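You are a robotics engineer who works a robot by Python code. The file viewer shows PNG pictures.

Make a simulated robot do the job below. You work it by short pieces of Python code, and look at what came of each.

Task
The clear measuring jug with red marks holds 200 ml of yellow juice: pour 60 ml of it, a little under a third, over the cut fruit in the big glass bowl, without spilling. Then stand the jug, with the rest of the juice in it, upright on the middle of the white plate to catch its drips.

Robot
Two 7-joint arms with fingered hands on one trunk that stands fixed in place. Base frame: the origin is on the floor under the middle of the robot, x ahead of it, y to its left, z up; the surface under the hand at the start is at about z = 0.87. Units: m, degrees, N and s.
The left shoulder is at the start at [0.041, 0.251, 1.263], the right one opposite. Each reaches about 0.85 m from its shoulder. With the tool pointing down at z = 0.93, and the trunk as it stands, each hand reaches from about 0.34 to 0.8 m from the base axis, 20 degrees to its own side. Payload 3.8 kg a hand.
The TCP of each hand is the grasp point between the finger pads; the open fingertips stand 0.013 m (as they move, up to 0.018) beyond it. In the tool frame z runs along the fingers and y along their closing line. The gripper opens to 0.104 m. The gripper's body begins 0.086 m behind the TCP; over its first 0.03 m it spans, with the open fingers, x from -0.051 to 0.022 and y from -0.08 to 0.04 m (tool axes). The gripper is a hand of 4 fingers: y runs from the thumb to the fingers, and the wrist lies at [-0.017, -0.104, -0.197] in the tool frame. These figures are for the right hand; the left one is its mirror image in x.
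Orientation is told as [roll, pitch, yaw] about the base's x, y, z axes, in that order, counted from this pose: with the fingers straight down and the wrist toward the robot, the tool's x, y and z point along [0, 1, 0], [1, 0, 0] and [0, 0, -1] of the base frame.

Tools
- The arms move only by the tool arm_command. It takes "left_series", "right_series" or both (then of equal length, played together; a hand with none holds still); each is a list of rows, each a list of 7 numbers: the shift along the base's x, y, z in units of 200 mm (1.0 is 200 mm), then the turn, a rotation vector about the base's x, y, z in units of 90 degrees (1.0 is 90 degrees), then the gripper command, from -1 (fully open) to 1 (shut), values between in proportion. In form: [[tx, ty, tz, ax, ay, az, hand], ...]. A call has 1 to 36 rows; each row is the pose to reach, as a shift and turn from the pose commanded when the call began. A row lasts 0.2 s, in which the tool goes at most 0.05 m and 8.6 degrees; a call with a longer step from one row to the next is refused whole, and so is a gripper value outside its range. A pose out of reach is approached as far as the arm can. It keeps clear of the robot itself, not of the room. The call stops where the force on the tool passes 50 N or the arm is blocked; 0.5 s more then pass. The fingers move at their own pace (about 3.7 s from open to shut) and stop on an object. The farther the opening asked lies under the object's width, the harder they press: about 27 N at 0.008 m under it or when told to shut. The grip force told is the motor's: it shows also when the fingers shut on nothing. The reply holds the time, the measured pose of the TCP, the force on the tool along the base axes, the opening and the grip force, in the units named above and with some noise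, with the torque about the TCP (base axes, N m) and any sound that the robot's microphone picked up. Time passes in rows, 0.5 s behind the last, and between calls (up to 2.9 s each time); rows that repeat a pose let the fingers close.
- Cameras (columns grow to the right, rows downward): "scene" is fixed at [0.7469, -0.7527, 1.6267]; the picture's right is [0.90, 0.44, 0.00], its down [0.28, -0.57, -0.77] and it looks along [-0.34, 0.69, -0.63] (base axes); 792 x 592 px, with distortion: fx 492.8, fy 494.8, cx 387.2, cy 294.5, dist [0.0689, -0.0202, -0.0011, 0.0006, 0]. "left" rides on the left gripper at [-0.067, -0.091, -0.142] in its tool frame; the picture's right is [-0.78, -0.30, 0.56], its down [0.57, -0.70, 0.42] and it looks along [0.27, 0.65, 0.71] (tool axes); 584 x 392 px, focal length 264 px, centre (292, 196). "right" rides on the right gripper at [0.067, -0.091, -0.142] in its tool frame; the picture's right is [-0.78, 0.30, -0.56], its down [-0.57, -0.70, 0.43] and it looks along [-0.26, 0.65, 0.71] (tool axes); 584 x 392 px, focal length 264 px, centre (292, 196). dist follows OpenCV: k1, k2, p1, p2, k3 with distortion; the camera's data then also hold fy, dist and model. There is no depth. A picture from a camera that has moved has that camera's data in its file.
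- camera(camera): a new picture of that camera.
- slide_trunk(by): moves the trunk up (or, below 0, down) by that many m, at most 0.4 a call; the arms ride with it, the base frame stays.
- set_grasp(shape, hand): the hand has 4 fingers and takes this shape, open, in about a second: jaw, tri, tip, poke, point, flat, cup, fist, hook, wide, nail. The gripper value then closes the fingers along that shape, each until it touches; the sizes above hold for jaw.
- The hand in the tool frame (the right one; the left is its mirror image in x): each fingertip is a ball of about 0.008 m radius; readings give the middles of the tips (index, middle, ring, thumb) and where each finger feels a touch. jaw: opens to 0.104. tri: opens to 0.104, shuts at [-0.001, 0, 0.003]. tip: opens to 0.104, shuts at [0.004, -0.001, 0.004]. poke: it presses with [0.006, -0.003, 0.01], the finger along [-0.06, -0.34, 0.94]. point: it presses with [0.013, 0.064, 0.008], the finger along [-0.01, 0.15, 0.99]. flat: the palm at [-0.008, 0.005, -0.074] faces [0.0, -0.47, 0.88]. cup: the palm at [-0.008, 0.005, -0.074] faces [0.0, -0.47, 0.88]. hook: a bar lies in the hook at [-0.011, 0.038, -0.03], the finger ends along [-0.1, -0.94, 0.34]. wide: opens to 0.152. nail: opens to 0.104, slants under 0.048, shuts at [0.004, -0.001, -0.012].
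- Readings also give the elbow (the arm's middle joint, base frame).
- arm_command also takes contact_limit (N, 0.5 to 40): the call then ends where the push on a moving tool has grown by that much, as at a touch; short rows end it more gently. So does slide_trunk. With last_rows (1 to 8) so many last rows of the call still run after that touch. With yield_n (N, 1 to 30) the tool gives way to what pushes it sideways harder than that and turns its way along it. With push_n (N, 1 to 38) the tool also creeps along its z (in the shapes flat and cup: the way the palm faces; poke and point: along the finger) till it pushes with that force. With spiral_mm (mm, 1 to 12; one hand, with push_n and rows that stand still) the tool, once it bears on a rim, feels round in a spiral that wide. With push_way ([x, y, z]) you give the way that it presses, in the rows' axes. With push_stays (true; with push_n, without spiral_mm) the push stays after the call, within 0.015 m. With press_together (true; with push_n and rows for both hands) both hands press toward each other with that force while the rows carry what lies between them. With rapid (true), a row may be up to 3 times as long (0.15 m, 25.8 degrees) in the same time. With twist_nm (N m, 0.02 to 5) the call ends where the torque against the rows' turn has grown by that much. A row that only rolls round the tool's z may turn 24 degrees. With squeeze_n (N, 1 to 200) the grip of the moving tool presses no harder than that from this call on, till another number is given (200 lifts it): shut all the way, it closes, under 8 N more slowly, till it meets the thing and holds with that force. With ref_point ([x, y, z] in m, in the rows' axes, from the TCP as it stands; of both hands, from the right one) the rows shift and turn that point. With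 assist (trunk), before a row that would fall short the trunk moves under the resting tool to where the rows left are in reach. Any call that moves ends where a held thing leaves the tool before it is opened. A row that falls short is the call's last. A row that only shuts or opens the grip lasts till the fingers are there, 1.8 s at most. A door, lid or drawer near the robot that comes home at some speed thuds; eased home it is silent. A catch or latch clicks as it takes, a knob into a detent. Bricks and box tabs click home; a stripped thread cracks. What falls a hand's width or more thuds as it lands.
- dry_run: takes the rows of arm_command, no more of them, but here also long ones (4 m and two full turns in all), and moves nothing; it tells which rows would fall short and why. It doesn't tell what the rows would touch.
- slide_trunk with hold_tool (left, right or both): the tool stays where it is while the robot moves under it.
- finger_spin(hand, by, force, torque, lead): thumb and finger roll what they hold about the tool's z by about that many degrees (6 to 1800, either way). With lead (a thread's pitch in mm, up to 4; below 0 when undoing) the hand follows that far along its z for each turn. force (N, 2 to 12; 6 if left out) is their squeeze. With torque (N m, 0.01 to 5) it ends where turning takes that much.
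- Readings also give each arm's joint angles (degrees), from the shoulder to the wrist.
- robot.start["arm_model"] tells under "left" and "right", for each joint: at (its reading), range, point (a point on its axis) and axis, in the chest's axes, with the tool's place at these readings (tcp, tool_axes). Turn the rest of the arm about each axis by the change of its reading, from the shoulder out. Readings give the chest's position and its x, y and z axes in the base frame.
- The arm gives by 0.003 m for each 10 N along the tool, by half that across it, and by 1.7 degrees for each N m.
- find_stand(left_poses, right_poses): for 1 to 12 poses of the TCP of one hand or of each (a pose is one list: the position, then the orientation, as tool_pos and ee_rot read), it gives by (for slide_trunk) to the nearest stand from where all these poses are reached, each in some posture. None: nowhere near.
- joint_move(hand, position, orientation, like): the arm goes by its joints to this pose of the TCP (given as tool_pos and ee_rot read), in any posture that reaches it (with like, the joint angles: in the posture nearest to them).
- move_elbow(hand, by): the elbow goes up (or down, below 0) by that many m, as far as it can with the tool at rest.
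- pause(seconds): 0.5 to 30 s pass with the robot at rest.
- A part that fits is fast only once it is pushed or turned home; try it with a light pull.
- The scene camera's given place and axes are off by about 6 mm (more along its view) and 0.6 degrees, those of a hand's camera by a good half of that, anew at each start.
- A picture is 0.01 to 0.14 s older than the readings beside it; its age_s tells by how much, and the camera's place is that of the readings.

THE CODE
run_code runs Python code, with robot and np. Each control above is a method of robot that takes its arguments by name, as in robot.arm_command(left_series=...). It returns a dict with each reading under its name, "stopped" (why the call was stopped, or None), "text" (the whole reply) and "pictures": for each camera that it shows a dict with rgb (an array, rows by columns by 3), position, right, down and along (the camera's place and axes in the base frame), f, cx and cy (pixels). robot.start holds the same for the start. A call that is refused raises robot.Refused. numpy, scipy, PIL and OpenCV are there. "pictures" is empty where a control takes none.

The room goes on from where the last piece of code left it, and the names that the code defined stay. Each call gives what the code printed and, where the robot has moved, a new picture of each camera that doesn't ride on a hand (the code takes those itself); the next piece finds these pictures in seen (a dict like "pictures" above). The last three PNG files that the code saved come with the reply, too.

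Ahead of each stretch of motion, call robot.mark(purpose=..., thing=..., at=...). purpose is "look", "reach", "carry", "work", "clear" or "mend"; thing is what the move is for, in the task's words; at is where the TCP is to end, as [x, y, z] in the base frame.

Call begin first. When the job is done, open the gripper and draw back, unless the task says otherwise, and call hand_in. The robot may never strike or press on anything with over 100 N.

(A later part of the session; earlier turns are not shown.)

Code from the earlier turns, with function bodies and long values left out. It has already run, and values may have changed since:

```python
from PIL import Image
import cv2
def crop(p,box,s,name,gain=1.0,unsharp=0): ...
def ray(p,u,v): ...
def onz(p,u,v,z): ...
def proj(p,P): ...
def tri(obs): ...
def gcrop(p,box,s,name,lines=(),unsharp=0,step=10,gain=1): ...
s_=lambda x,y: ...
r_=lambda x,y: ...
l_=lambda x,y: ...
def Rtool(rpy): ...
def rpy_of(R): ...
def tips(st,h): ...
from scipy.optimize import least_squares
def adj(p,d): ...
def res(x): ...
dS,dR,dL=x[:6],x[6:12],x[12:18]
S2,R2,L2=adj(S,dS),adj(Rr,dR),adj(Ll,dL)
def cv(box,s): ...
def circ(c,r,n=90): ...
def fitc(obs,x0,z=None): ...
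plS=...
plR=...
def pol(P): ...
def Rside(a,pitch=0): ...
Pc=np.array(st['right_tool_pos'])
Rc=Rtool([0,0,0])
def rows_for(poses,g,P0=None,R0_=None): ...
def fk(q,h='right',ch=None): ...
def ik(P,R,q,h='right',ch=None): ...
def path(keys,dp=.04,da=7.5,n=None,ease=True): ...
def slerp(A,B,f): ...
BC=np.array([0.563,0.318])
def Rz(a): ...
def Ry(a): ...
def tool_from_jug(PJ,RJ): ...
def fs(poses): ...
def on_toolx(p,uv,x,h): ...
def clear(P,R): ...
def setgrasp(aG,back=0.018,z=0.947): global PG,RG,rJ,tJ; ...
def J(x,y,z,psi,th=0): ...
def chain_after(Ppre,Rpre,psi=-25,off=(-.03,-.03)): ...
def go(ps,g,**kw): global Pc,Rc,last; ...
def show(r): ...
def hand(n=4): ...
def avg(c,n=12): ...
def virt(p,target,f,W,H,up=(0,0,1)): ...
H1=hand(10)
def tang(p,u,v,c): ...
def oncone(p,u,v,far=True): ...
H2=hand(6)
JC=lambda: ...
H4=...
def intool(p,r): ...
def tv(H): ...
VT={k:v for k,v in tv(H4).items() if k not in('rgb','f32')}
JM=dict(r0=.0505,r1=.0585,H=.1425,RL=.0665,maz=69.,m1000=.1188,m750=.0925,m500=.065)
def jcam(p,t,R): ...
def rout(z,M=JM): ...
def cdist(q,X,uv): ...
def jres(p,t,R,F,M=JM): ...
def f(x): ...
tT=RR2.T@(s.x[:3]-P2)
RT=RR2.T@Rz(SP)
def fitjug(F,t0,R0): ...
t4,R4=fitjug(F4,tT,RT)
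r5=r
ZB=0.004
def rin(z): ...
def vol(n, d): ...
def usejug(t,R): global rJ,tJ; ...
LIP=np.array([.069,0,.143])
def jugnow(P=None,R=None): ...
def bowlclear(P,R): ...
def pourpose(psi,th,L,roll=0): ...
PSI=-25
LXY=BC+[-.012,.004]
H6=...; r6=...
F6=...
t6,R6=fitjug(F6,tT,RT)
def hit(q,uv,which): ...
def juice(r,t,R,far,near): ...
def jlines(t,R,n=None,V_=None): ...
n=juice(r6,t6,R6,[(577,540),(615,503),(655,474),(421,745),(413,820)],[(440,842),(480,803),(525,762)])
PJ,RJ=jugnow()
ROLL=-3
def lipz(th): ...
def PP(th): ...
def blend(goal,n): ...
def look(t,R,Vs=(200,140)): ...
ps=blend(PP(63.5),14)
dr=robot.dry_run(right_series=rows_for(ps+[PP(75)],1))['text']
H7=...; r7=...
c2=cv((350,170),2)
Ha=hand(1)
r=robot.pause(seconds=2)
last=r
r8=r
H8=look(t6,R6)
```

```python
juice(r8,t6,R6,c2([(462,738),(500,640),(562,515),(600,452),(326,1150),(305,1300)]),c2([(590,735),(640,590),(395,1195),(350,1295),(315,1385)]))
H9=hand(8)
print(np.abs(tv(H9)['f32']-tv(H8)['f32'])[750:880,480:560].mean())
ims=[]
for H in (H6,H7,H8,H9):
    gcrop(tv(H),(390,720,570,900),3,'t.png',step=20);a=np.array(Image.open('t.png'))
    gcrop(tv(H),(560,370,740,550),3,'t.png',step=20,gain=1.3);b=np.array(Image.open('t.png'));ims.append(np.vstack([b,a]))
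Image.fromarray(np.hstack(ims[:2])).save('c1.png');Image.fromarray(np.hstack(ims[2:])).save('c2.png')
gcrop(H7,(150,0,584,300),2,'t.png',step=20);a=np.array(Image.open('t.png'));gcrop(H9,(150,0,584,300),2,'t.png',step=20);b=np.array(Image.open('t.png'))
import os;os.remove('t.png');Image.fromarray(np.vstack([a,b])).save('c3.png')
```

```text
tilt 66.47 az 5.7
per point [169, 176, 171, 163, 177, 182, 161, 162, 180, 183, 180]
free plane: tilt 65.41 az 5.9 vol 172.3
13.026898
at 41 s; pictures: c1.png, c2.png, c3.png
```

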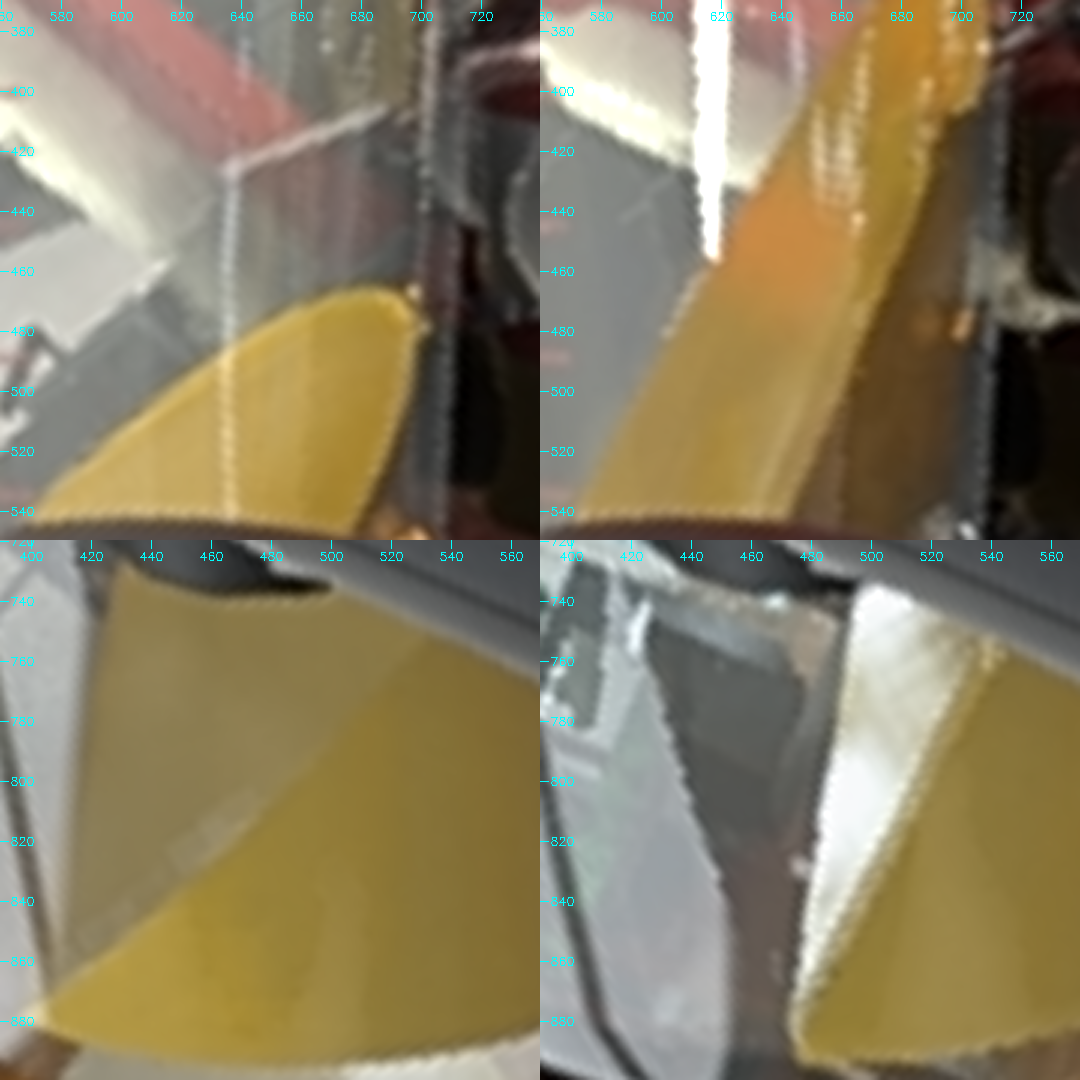

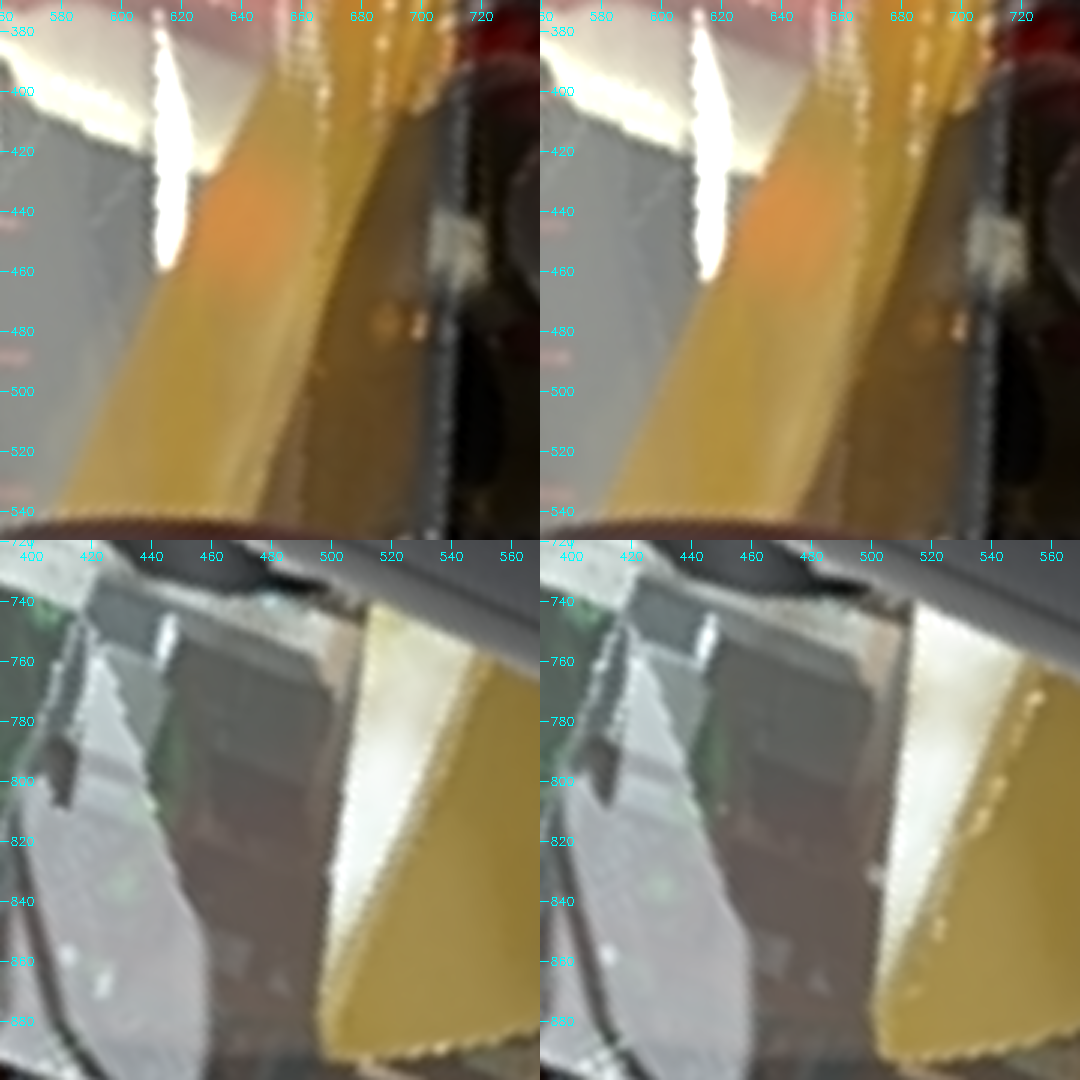

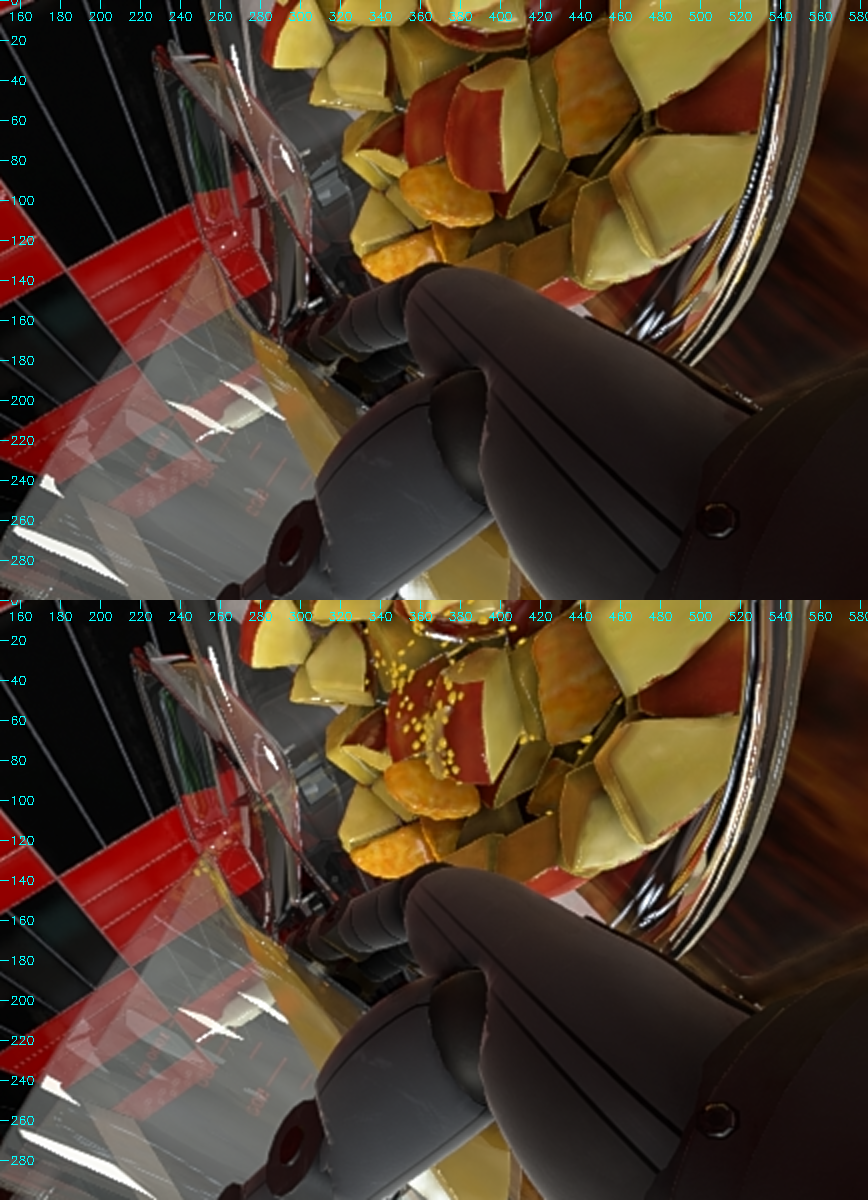

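```python
H9b=hand(8)
r=go(blend(PP(69.2),8),1)
Ha=hand(1);Sa=adj(avg('scene',2),dS)
r=robot.pause(seconds=3);last=r;show(r);r10=r
H10=hand(8)
def strips(Hs,name):
    ims=[]
    for H in Hs:
        gcrop(tv(H),(450,720,630,900),3,'t.png',step=20);a=np.array(Image.open('t.png'))
        gcrop(tv(H),(560,370,740,550),3,'t.png',step=20,gain=1.3);b=np.array(Image.open('t.png'));ims.append(np.vstack([b,a]))
    os.remove('t.png');Image.fromarray(np.hstack(ims)).save(name)
strips([H9b,H10],'c1.png')
gcrop(Ha,(150,0,584,300),2,'c2.png',step=20)
gcrop(Sa,(410,90,600,290),5,'c3.png',gain=1.2)
def edges(H):
    A=cv2.GaussianBlur(tv(H)['f32'],(0,0),1.5);Y=(A[...,0]+A[...,1])/2-A[...,2];G=A.mean(2)
    def e(I,v,a,b,sg):
        g=sg*np.gradient(I[v])[a:b];i=g.argmax();w=np.clip(g[max(i-6,0):i+7]-g[i]*.5,0,None)
        return (a+(w*np.arange(max(i-6,0),max(i-6,0)+len(w))).sum()/w.sum(),v)
    far=[e(Y,v,555,650,1) for v in (530,505,480)]
    ch=[e(G,v,480,570,1) for v in (775,795,815)]
    near=[e(G,v,630,695,-1) for v in (530,505,480)]
    return far,ch,near
for H,rr in ((H7,r7),(H8,r8),(H9,r8),(H9b,r8),(H10,r10)):
    far,ch,near=edges(H);print(np.round([p[0] for p in far+ch+near],1));juice(rr,t6,R6,far+ch,near)
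```

```text
time: 46.6
right_tool_pos: [0.4715, 0.346, 1.1195]
right_ee_rot: [153.0, 49.7, 37.7]
right_contact_force: [-0.9, 0.1, -3.4]
right_ft_torque: [-0.05, -0.03, -0.01]
right_width: 0.1034
right_finger_force: 17.6
right_shape: wide
right_fingertips: [[0.0135, 0.0647, -0.0006], [-0.0111, 0.0572, 0.0045], [-0.0345, 0.0556, 0.0011], [0.0001, -0.0602, 0.0009]]
right_touch: [[0.0124, 0.0517, -0.0152], [-0.0114, 0.0513, 0.0052], [-0.0337, 0.0501, 0.0011], [0.0006, -0.0534, -0.0022]]
right_joint angles: [61.0, -15.8, -87.5, 69.6, 145.4, 26.0, 74.5]
right_elbow: [0.2946, -0.1378, 1.1031]
right joints allow a turn about the tool's z of: [70.0, -30.0]
chest position: [0.0257, 0.0016, 1.262]
cmd [0.473  0.3443 1.1184] [153.2  49.5  37.9]
time: 49.7
right_tool_pos: [0.4715, 0.346, 1.1195]
right_ee_rot: [153.0, 49.7, 37.7]
right_contact_force: [-0.1, -0.2, -3.6]
right_mean force: [-0.12, -0.05, -3.13]
right_ft_torque: [-0.09, -0.04, 0.01]
right_width: 0.1033
right_finger_force: 17.7
right_shape: wide
right_fingertips: [[0.0135, 0.0647, -0.0006], [-0.0111, 0.0572, 0.0045], [-0.0345, 0.0556, 0.0011], [0.0001, -0.0602, 0.0009]]
right_touch: [[0.0132, 0.0509, -0.015], [-0.0105, 0.0516, 0.0049], [-0.0339, 0.0509, 0.0005], [0.001, -0.053, -0.0025]]
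right_joint angles: [61.0, -15.8, -87.5, 69.6, 145.4, 25.9, 74.5]
right_elbow: [0.2946, -0.1378, 1.1031]
chest position: [0.0256, 0.0016, 1.262]
[577.  590.1 603.7 489.3 485.9 482.4 647.1 659.1 668.1]
tilt 63.4 az 5.6
per point [190, 190, 188, 196, 196, 197, 176, 172, 173]
free plane: tilt 62.12 az 6.5 vol 186.2
[582.6 593.3 605.9 508.6 505.5 502.8 648.  656.5 665. ]
tilt 66.47 az 5.7
per point [175, 175, 172, 179, 181, 182, 160, 160, 161]
free plane: tilt 65.29 az 6.4 vol 171.0
[585.2 596.9 608.3 512.  509.4 507.  649.7 659.7 663.8]
tilt 66.47 az 5.7
per point [168, 166, 166, 171, 172, 173, 156, 153, 164]
free plane: tilt 65.63 az 6.2 vol 164.9
[585.1 596.8 608.5 513.1 509.7 508.4 652.1 662.2 670.7]
tilt 66.47 az 5.7
per point [168, 166, 165, 168, 171, 170, 150, 147, 147]
free plane: tilt 65.23 az 6.9 vol 161.2
[597.4 608.1 619.6 536.6 534.4 533.5 659.3 661.4 675.5]
tilt 69.16 az 5.7
per point [137, 135, 131, 138, 140, 140, 123, 135, 119]
free plane: tilt 68.21 az 6.2 vol 132.7
at 50 s; pictures: scene, c1.png, c2.png, c3.png
```

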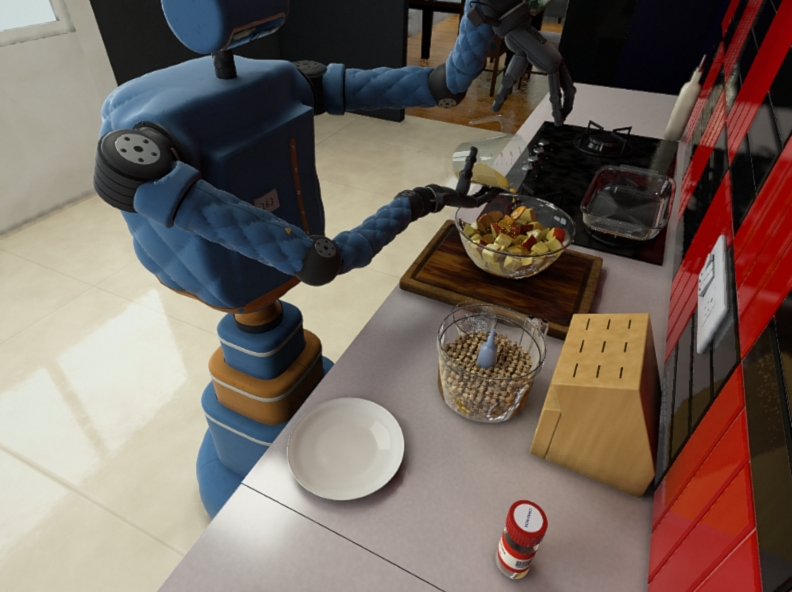

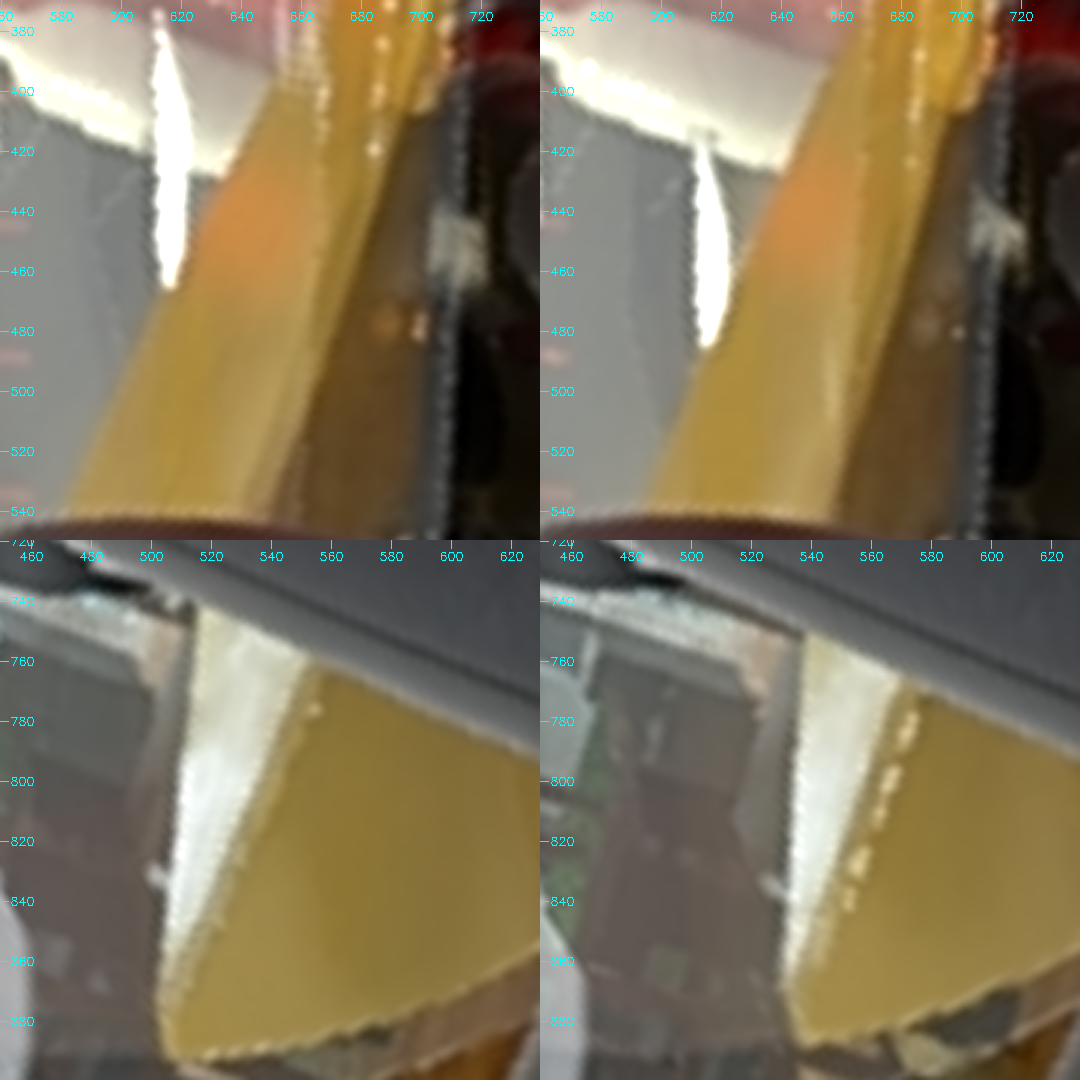

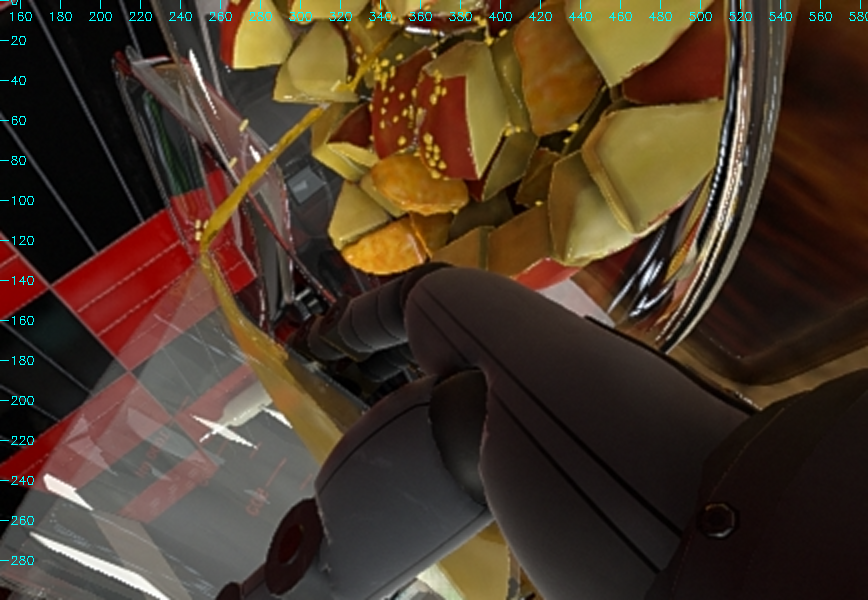

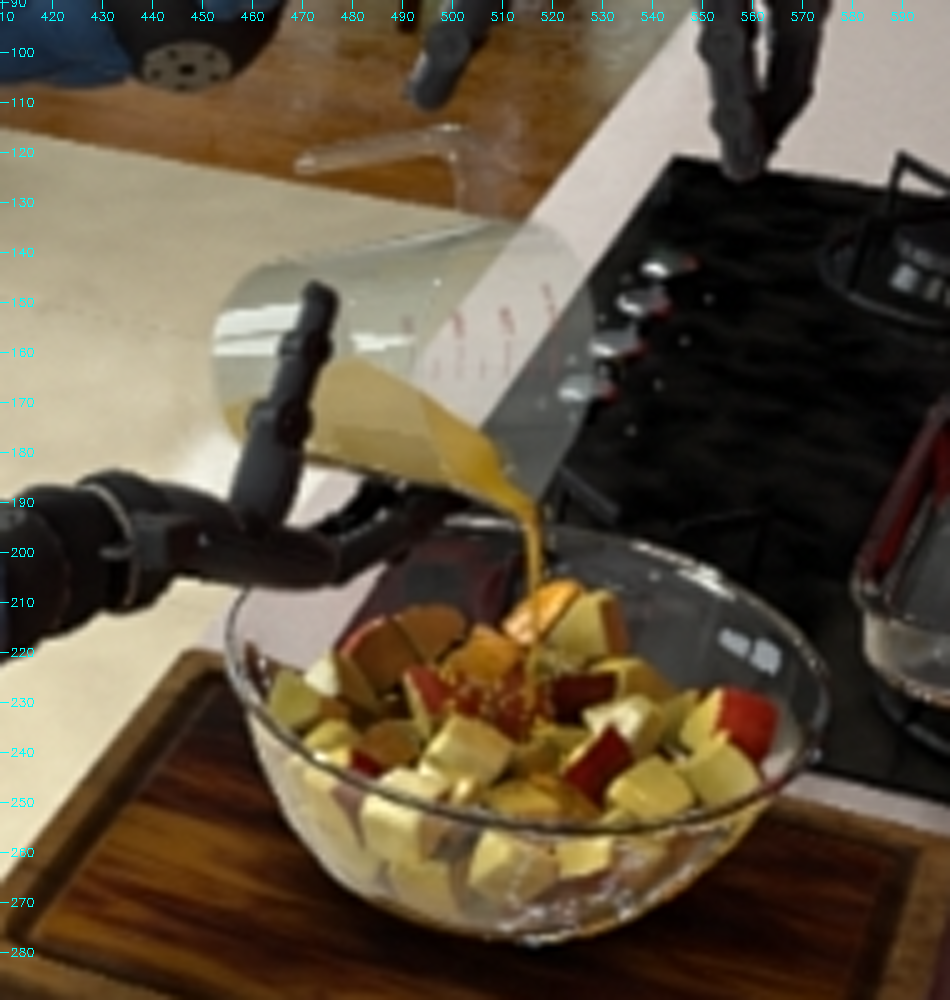

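```python
H11=hand(3)
ps=blend(pourpose(PSI,46.6,np.r_[LXY,1.137],-5),8)
r=go(ps,1)
r=robot.pause(seconds=3);last=r;show(r);r12=r
far,ch,near=edges(H11);print(np.round([p[0] for p in far+ch+near],1));juice(r10,t6,R6,far+ch,near)
H12=look(t6,R6)
```

```text
time: 55.0
right_tool_pos: [0.4677, 0.3489, 1.134]
right_ee_rot: [126.8, 37.2, 18.6]
right_contact_force: [-0.5, -0.3, -3.2]
right_ft_torque: [-0.08, -0.03, -0.02]
right_width: 0.1034
right_finger_force: 17.9
right_shape: wide
right_fingertips: [[0.0136, 0.0646, 0.0002], [-0.0111, 0.0572, 0.0045], [-0.0345, 0.0556, 0.0011], [0.0, -0.0597, 0.0006]]
right_touch: [[0.0134, 0.05, -0.015], [-0.0113, 0.0523, 0.0051], [-0.034, 0.0501, 0.0008], [0.0006, -0.0528, -0.0013]]
right_joint angles: [67.4, -15.2, -92.5, 70.3, 145.2, 29.2, 60.9]
right_elbow: [0.3138, -0.1391, 1.1283]
right joints allow a turn about the tool's z of: [90.0, -30.0]
chest position: [0.0257, 0.0015, 1.2624]
cmd [0.4692 0.3481 1.1327] [126.9  37.1  18.5]
time: 58.0
right_tool_pos: [0.4676, 0.3489, 1.134]
right_ee_rot: [126.9, 37.3, 18.6]
right_contact_force: [0.8, 1.2, -3.6]
right_mean force: [-0.06, 0.0, -3.03]
right_ft_torque: [-0.06, -0.06, 0.0]
right_width: 0.1034
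right_finger_force: 17.7
right_shape: wide
right_fingertips: [[0.0138, 0.0653, -0.0004], [-0.0111, 0.0572, 0.0045], [-0.0345, 0.0556, 0.0011], [0.0, -0.0597, 0.0006]]
right_touch: [[0.0126, 0.0516, -0.0149], [-0.0112, 0.0516, 0.0055], [-0.0349, 0.0497, 0.0016], [0.0012, -0.0527, -0.0016]]
right_joint angles: [67.4, -15.2, -92.5, 70.3, 145.2, 29.2, 61.0]
right_elbow: [0.3138, -0.1391, 1.1283]
chest position: [0.0256, 0.0015, 1.2624]
[599.  608.9 620.6 537.9 535.3 534.7 660.3 668.5 675.8]
tilt 69.16 az 5.7
per point [133, 133, 129, 135, 138, 137, 120, 119, 118]
free plane: tilt 67.96 az 6.5 vol 129.0
tilt 46.77
at 58 s; pictures: scene, c1.png, c2.png, c3.png
```

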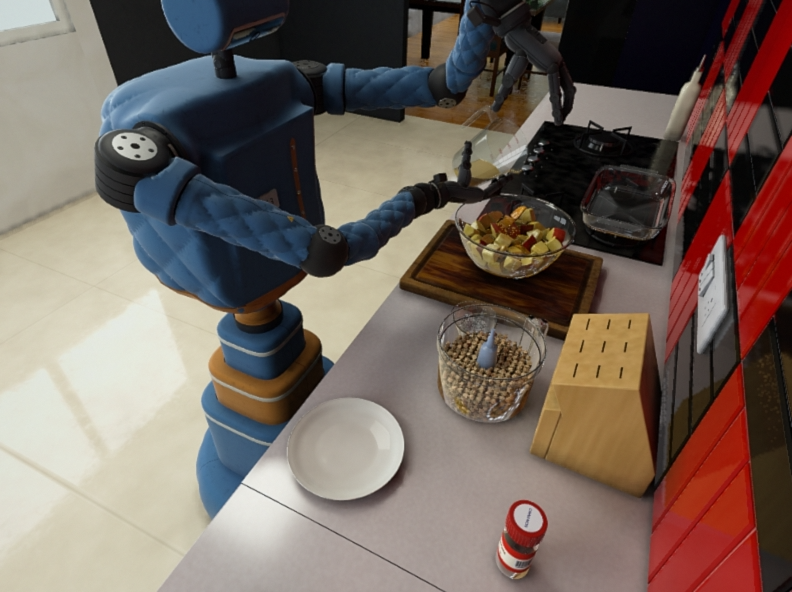

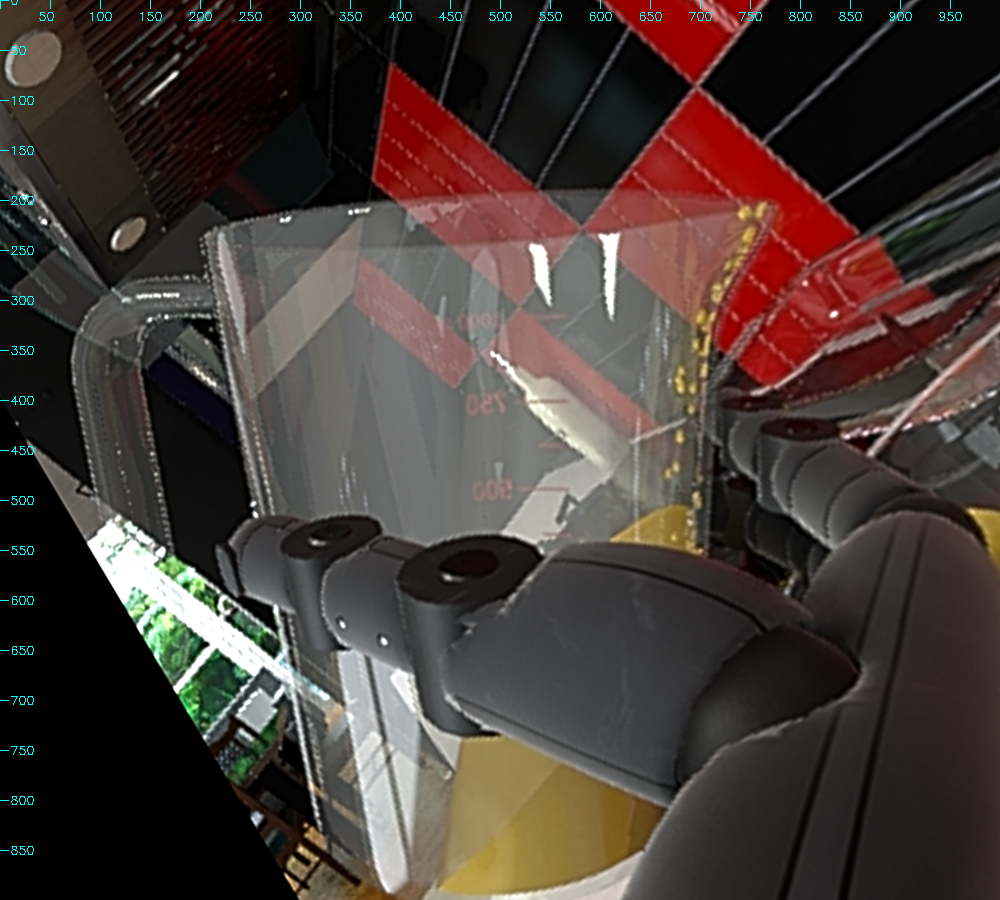

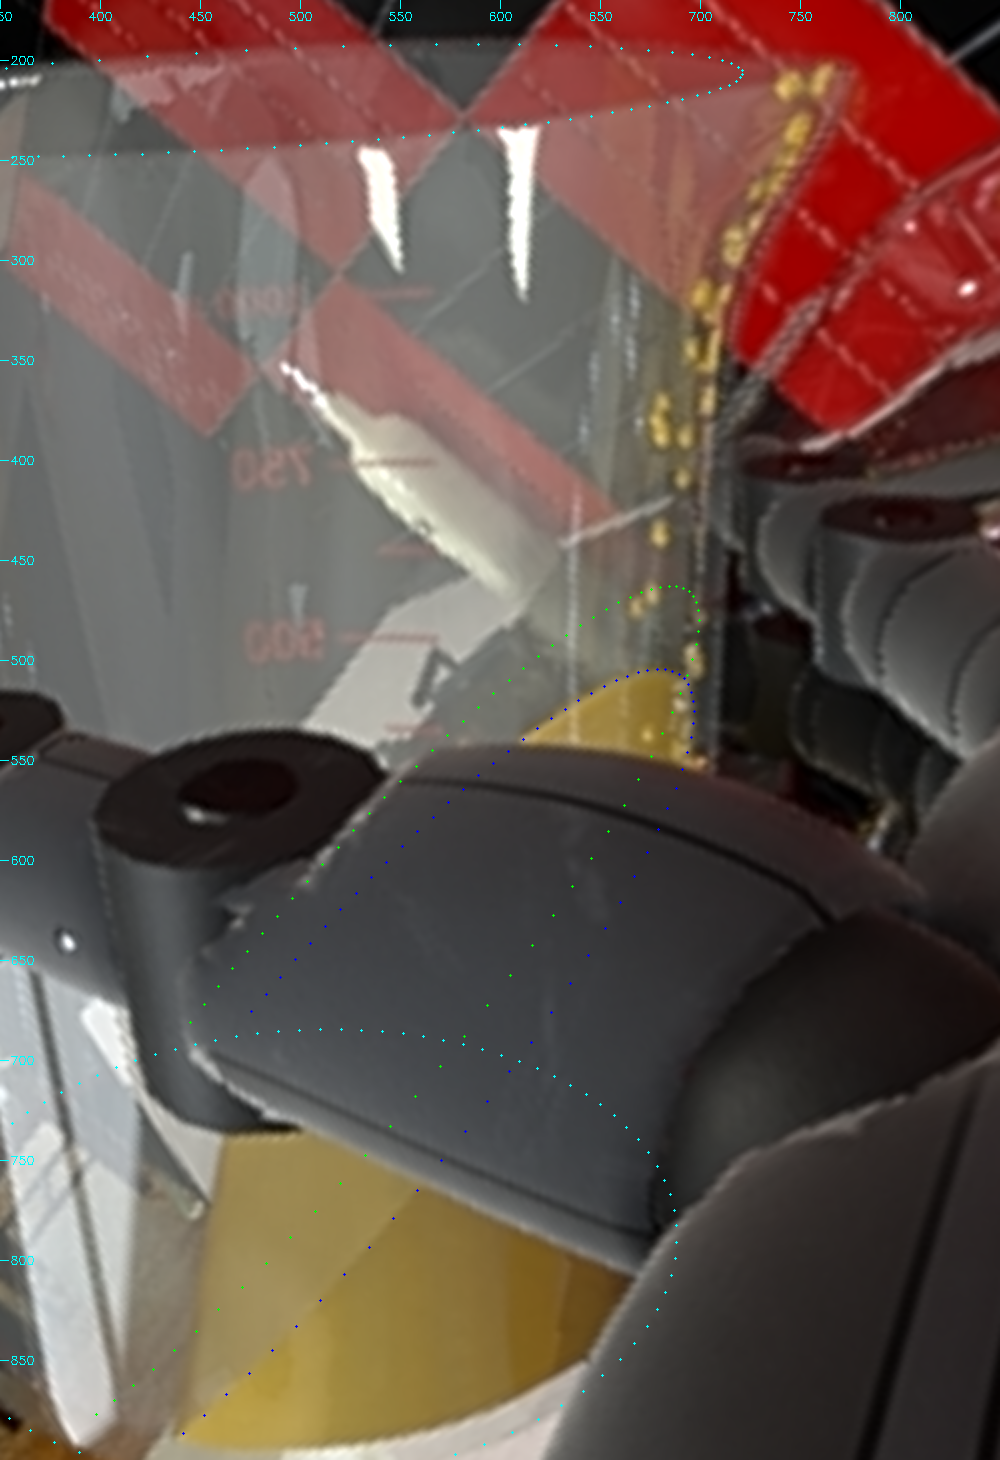

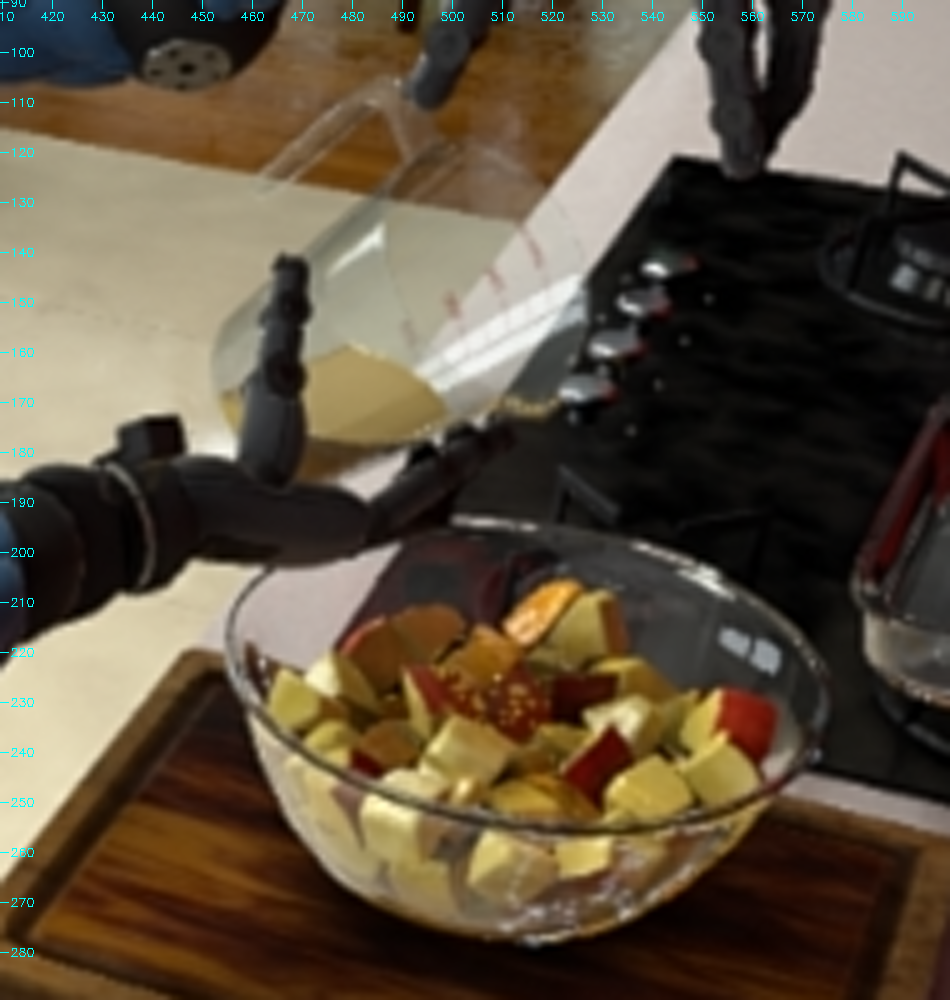

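```python
juice(r12,t6,R6,c2([(524,743),(580,705),(630,678),(222,1145),(200,1310)]),c2([(250,1368),(330,1285),(410,1197)]))
h=cv((0,0),2)
plH4=h([(810,272),(860,210),(950,150),(1050,108),(1115,96),(1160,108),(1140,231),(1060,315),(990,358)])
plH1=h([(868,160),(897,185),(870,268),(780,196),(725,250),(644,380)])
plH2=h([(878,131),(901,165),(870,238),(832,283),(780,177),(712,242),(647,355)])
print(fitc([(S2,plS),(R2,plR)],[.45,-.3,.89,.1]))
obs=[(S2,plS),(R2,plR),(H4,plH4),(H1,plH1),(H2,plH2)]
s=least_squares(lambda x:[cdist(p,circ(x[:3],x[3]),np.array(uv))*np.sign(np.linalg.norm(onz(p,*uv,x[2])[:2]-x[:2])-x[3]) for p,pts in obs for uv in pts],[.4666,-.3248,.891,.0995],x_scale=1e-3);print(s.x,s.fun.round(1))
flS=cv((275,385),7)([(665,308),(710,390),(725,450),(500,250),(322,345),(283,450),(340,570)]);flR=cv((0,0),3)([(545,850),(600,885),(610,950),(560,1020),(500,1032),(440,985),(455,900)])
print(fitc([(S2,flS),(R2,flR)],[.45,-.3,.88,.05]))
for z in(.874,.878,.882):print(fitc([(S2,flS)],[.45,-.3,.88,.05],z))
print(fitc([(S2,plS)],[.45,-.3,.88,.05],s.x[2]))
F12=dict(sil=[(203,236),(233,400),(249,490),(287,690),(302,770),(709,400),(700,500)],rim=[(500,193),(640,191),(300,211),(420,247),(300,248),(600,234)],lip=(776,204),base=[(315,825),(450,900),(620,882)],m750=(568,401),m500=(568,489))
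gcrop(tv(H12),(150,150,850,900),1,'c1.png',jlines(t6,R6),step=50,gain=1.2)
```

```text
tilt 46.77 az 7.7
per point [136, 136, 138, 144, 140, 142, 143, 141]
free plane: tilt 46.36 az 7.5 vol 139.6
(array([ 0.4666, -0.3248,  0.8909,  0.0995]), np.float64(0.0012))
[ 0.4677742  -0.3239899   0.888877    0.09946422] [ 1.   0.3 -0.3 -1.  -0.8 -0.7 -0.1  0.2  1.7  2.3  2.2  1.2  0.5 -0.4
 -0.2  0.2  0.3  0.1 -1.  -0.4 -0.9 -0.3  0.4  2.7  0.3 -0.9 -0.4 -1.7
 -3.8 -0.5 -0.6 -0.1 -1.   1.8  1.7 -0.6  1.3 -0.1  1.7  3.9  3.3  0.5
  0.4  0.6]
(array([ 0.4649, -0.3205,  0.8774,  0.0531]), np.float64(0.00143))
(array([ 0.4628, -0.3195,  0.874 ,  0.054 ]), np.float64(0.00091))
(array([ 0.4643, -0.3218,  0.878 ,  0.0537]), np.float64(0.0009))
(array([ 0.4658, -0.3241,  0.882 ,  0.0534]), np.float64(0.0009))
(array([ 0.465 , -0.3242,  0.8889,  0.1005]), np.float64(0.00041))
at 58 s; pictures: c1.png
```

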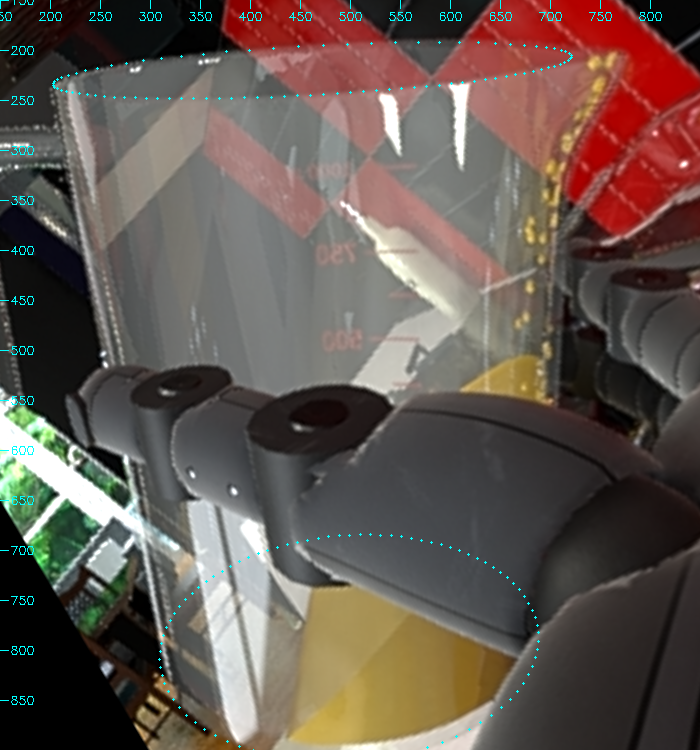

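```python
PL=np.array([0.4665,-0.3238])
ps1=path([(Pc,Rc),pourpose(PSI-1,22,np.r_[LXY+[-.005,-.005],1.18],-2),J(.475,.27,1.056,-33,2),J(.455,.06,1.052,-56),J(.44,-.13,1.01,-76),J(.461,-.29,.95,-94),J(*PL,.905,-100)],dp=.031,da=5)
print(len(ps1),np.array([bowlclear(*p) for p in ps1]).min(0))
dr=robot.dry_run(right_series=rows_for(ps1[:36],1))['text'];print(dr)
if dr.startswith('every') and len(ps1)<=36:
    robot.mark(purpose="carry",thing="measuring jug",at=[float(v) for v in J(*PL,.879,-100)[0]])
    r=go(ps1,1);r13=r
    H13=hand(8);S13=adj(avg('scene',8),dS)
    gcrop(tv(H13),(0,0,1000,900),1,'c1.png',jlines(t6,R6),step=50,gain=1.2,unsharp=.6)
    P=np.array(r['right_tool_pos']);R=Rtool(r['right_ee_rot']);PJ,RJ=jugnow(P,R);print(PJ,RJ[:,2])
    gcrop(S13,(220,320,420,510),5,'c2.png',jlines(PJ,RJ),gain=1.1)
    gcrop(H13,(0,0,584,392),2,'c3.png',[(circ([*PL,.89],.0995),(0,255,0)),(circ([*PL,.879],.053),(0,0,255))],step=20)
```

```text
32 [0.026 0.897 0.036 0.905]
every row is in reach
right fingertips at the last pose, as now bent (base frame): [[0.476, -0.393, 0.998], [0.478, -0.383, 0.974], [0.477, -0.382, 0.951], [0.419, -0.282, 0.984]]
time: 65.6
right_tool_pos: [0.447, -0.3352, 0.9831]
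right_ee_rot: [96.6, -0.3, -61.5]
right_contact_force: [-0.3, 0.2, -3.4]
right_ft_torque: [-0.06, 0.05, 0.04]
right_width: 0.1033
right_finger_force: 17.8
right_shape: wide
right_fingertips: [[0.0129, 0.0642, 0.0002], [-0.0111, 0.0572, 0.0045], [-0.0345, 0.0556, 0.0011], [0.0, -0.0597, 0.0006]]
right_touch: [[0.0126, 0.0506, -0.0158], [-0.0112, 0.0525, 0.0052], [-0.034, 0.0498, 0.0014], [0.0011, -0.0528, -0.0021]]
right_joint angles: [48.2, 67.2, -107.9, 116.8, 117.1, 86.7, 43.2]
right_elbow: [0.141, -0.5364, 1.1522]
right joints allow a turn about the tool's z of: [90.0, -240.0]
chest position: [0.0247, -0.0003, 1.2639]
cmd [ 0.4485 -0.3356  0.9832] [ 96.9  -0.4 -61.7]
[ 0.46450838 -0.32342745  0.9047996 ] [0.0053466  0.00128807 0.99998488]
at 66 s; pictures: scene, c1.png, c2.png, c3.png
```

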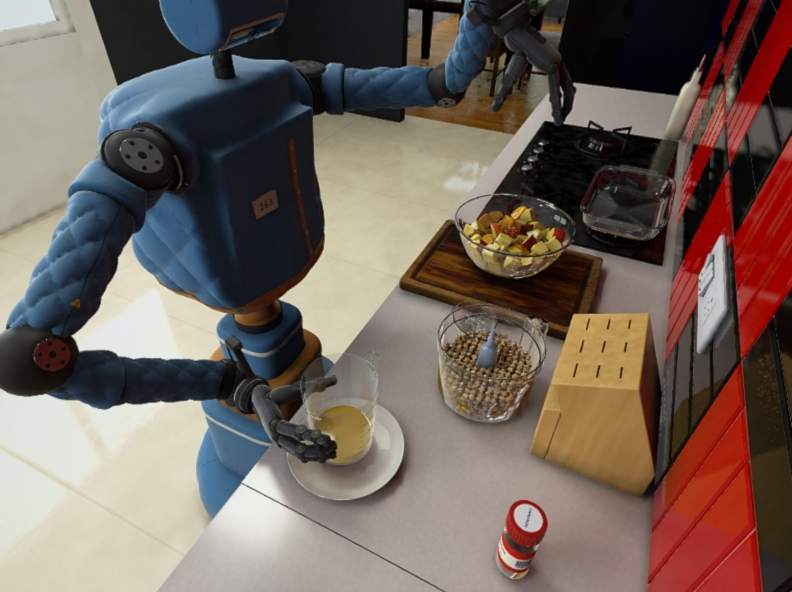

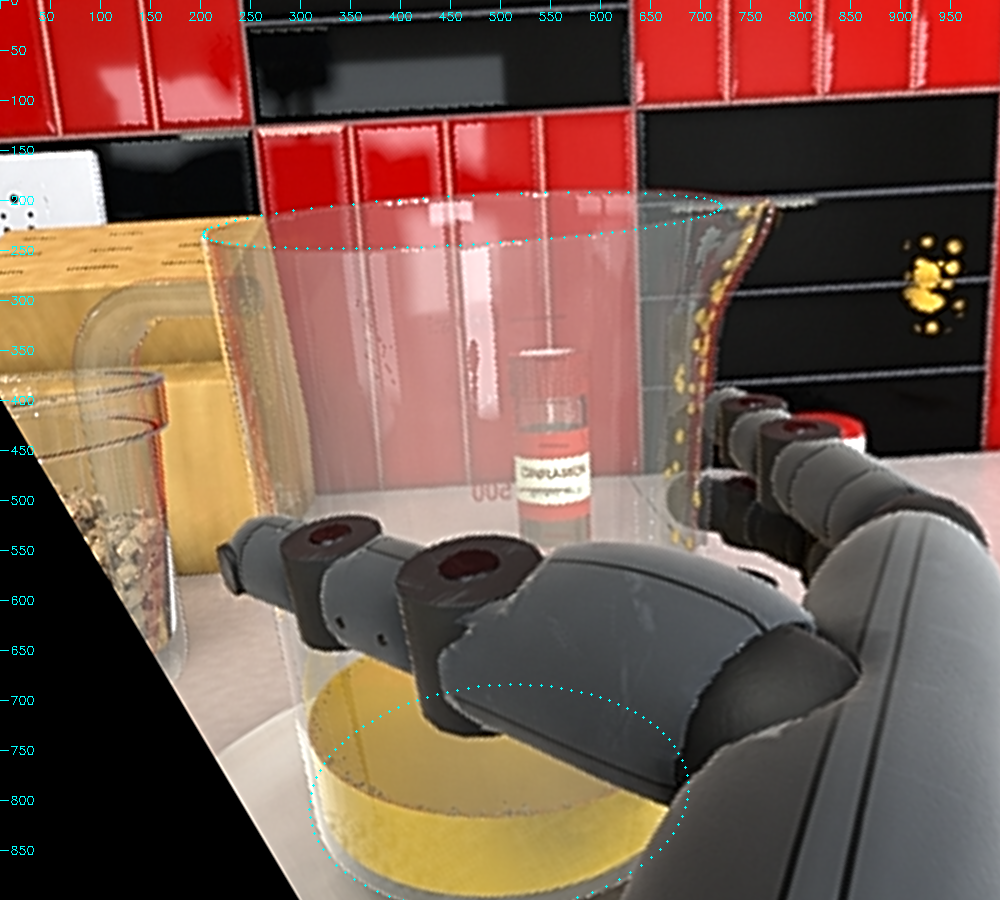

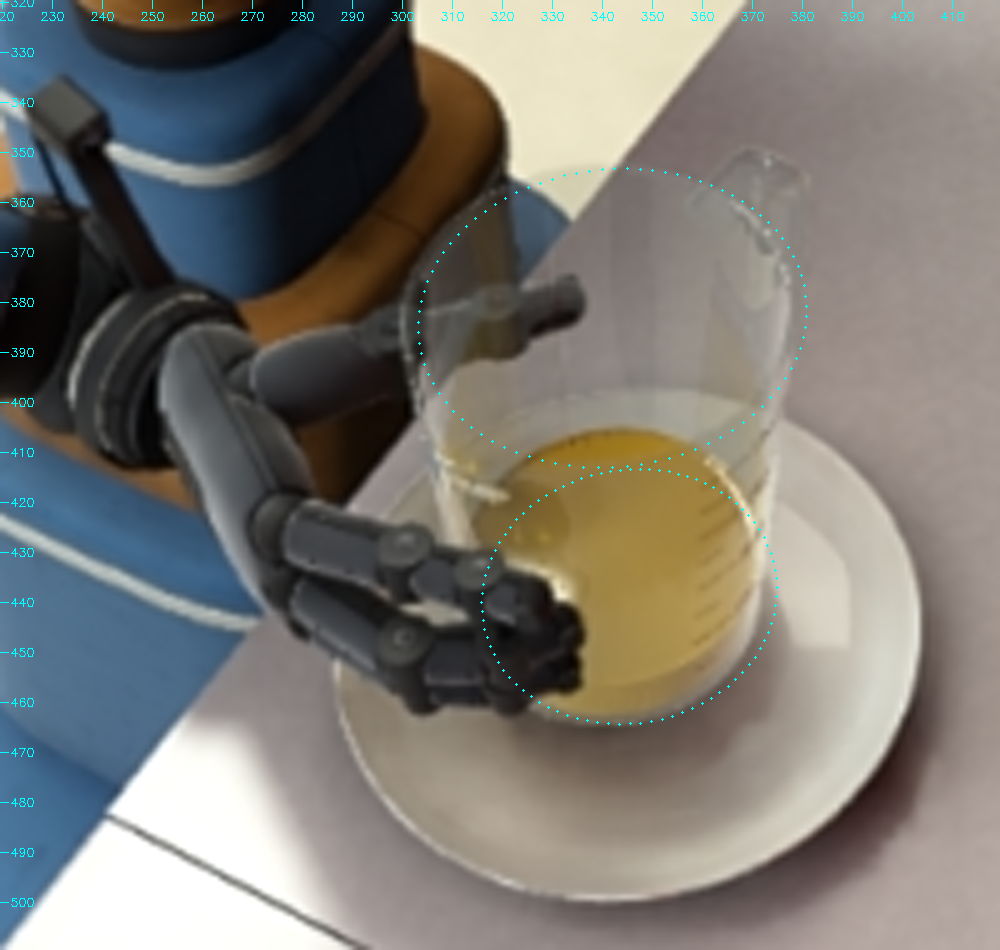

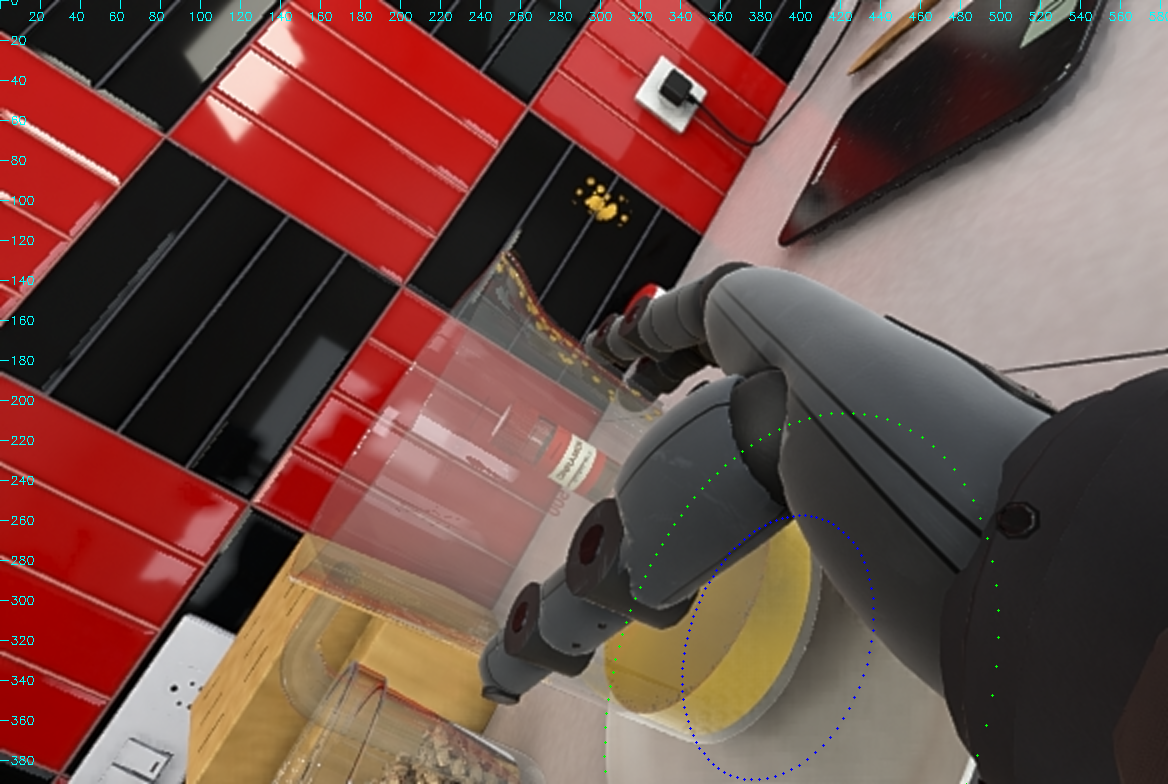

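```python
dz=np.cumsum([.004,.005,.005,.004,.003,.002,.002,.002,.002,.002])
ps=[(Pc+np.array([.004,0,0])*min(1,d/.014)-[0,0,d],Rc) for d in dz]
r=go(ps,1,contact_limit=3);print(r['stopped'])
P=np.array(r['right_tool_pos']);R=Rtool(r['right_ee_rot']);PJ,RJ=jugnow(P,R);print(PJ,RJ[:,2])
H14=hand(6);S14=adj(avg('scene',6),dS)
gcrop(S14,(220,320,420,510),5,'c2.png',gain=1.1)
gcrop(H14,(120,100,520,392),3,'c3.png',step=20,gain=1.2)
```

```text
time: 68.5
right_tool_pos: [0.4504, -0.3341, 0.9562]
right_ee_rot: [96.7, -0.3, -61.5]
right_contact_force: [-1.2, 0.1, 0.2]
right_ft_torque: [-0.03, 0.01, -0.01]
right_width: 0.1033
right_finger_force: 17.4
right_shape: wide
right_fingertips: [[0.0129, 0.0642, 0.0002], [-0.0111, 0.0572, 0.0045], [-0.0345, 0.0556, 0.0011], [0.001, -0.0596, 0.0012]]
right_touch: [[0.0124, 0.0511, -0.0151], [-0.0105, 0.0517, 0.0056], [-0.0337, 0.0497, 0.0008], [0.0015, -0.0531, -0.0032]]
right_joint angles: [45.7, 63.4, -107.4, 110.5, 116.3, 87.1, 46.1]
right_elbow: [0.1487, -0.5265, 1.1326]
right joints allow a turn about the tool's z of: [90.0, -240.0]
chest position: [0.0243, -0.0002, 1.2639]
stopped in row 10 (right hand): the force on the tool changed by as much as was asked; the commanded pose now lies on the row's line, as far along as the tool got
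cmd [ 0.4504 -0.3341  0.9562] [ 96.7  -0.3 -61.5]
stopped in row 10 (right hand): the force on the tool changed by as much as was asked; the commanded pose now lies on the row's line, as far along as the tool got
[ 0.46802834 -0.3222621   0.87793637] [3.81280132e-03 4.55332121e-04 9.99992628e-01]
at 68 s; pictures: scene, c2.png, c3.png
```

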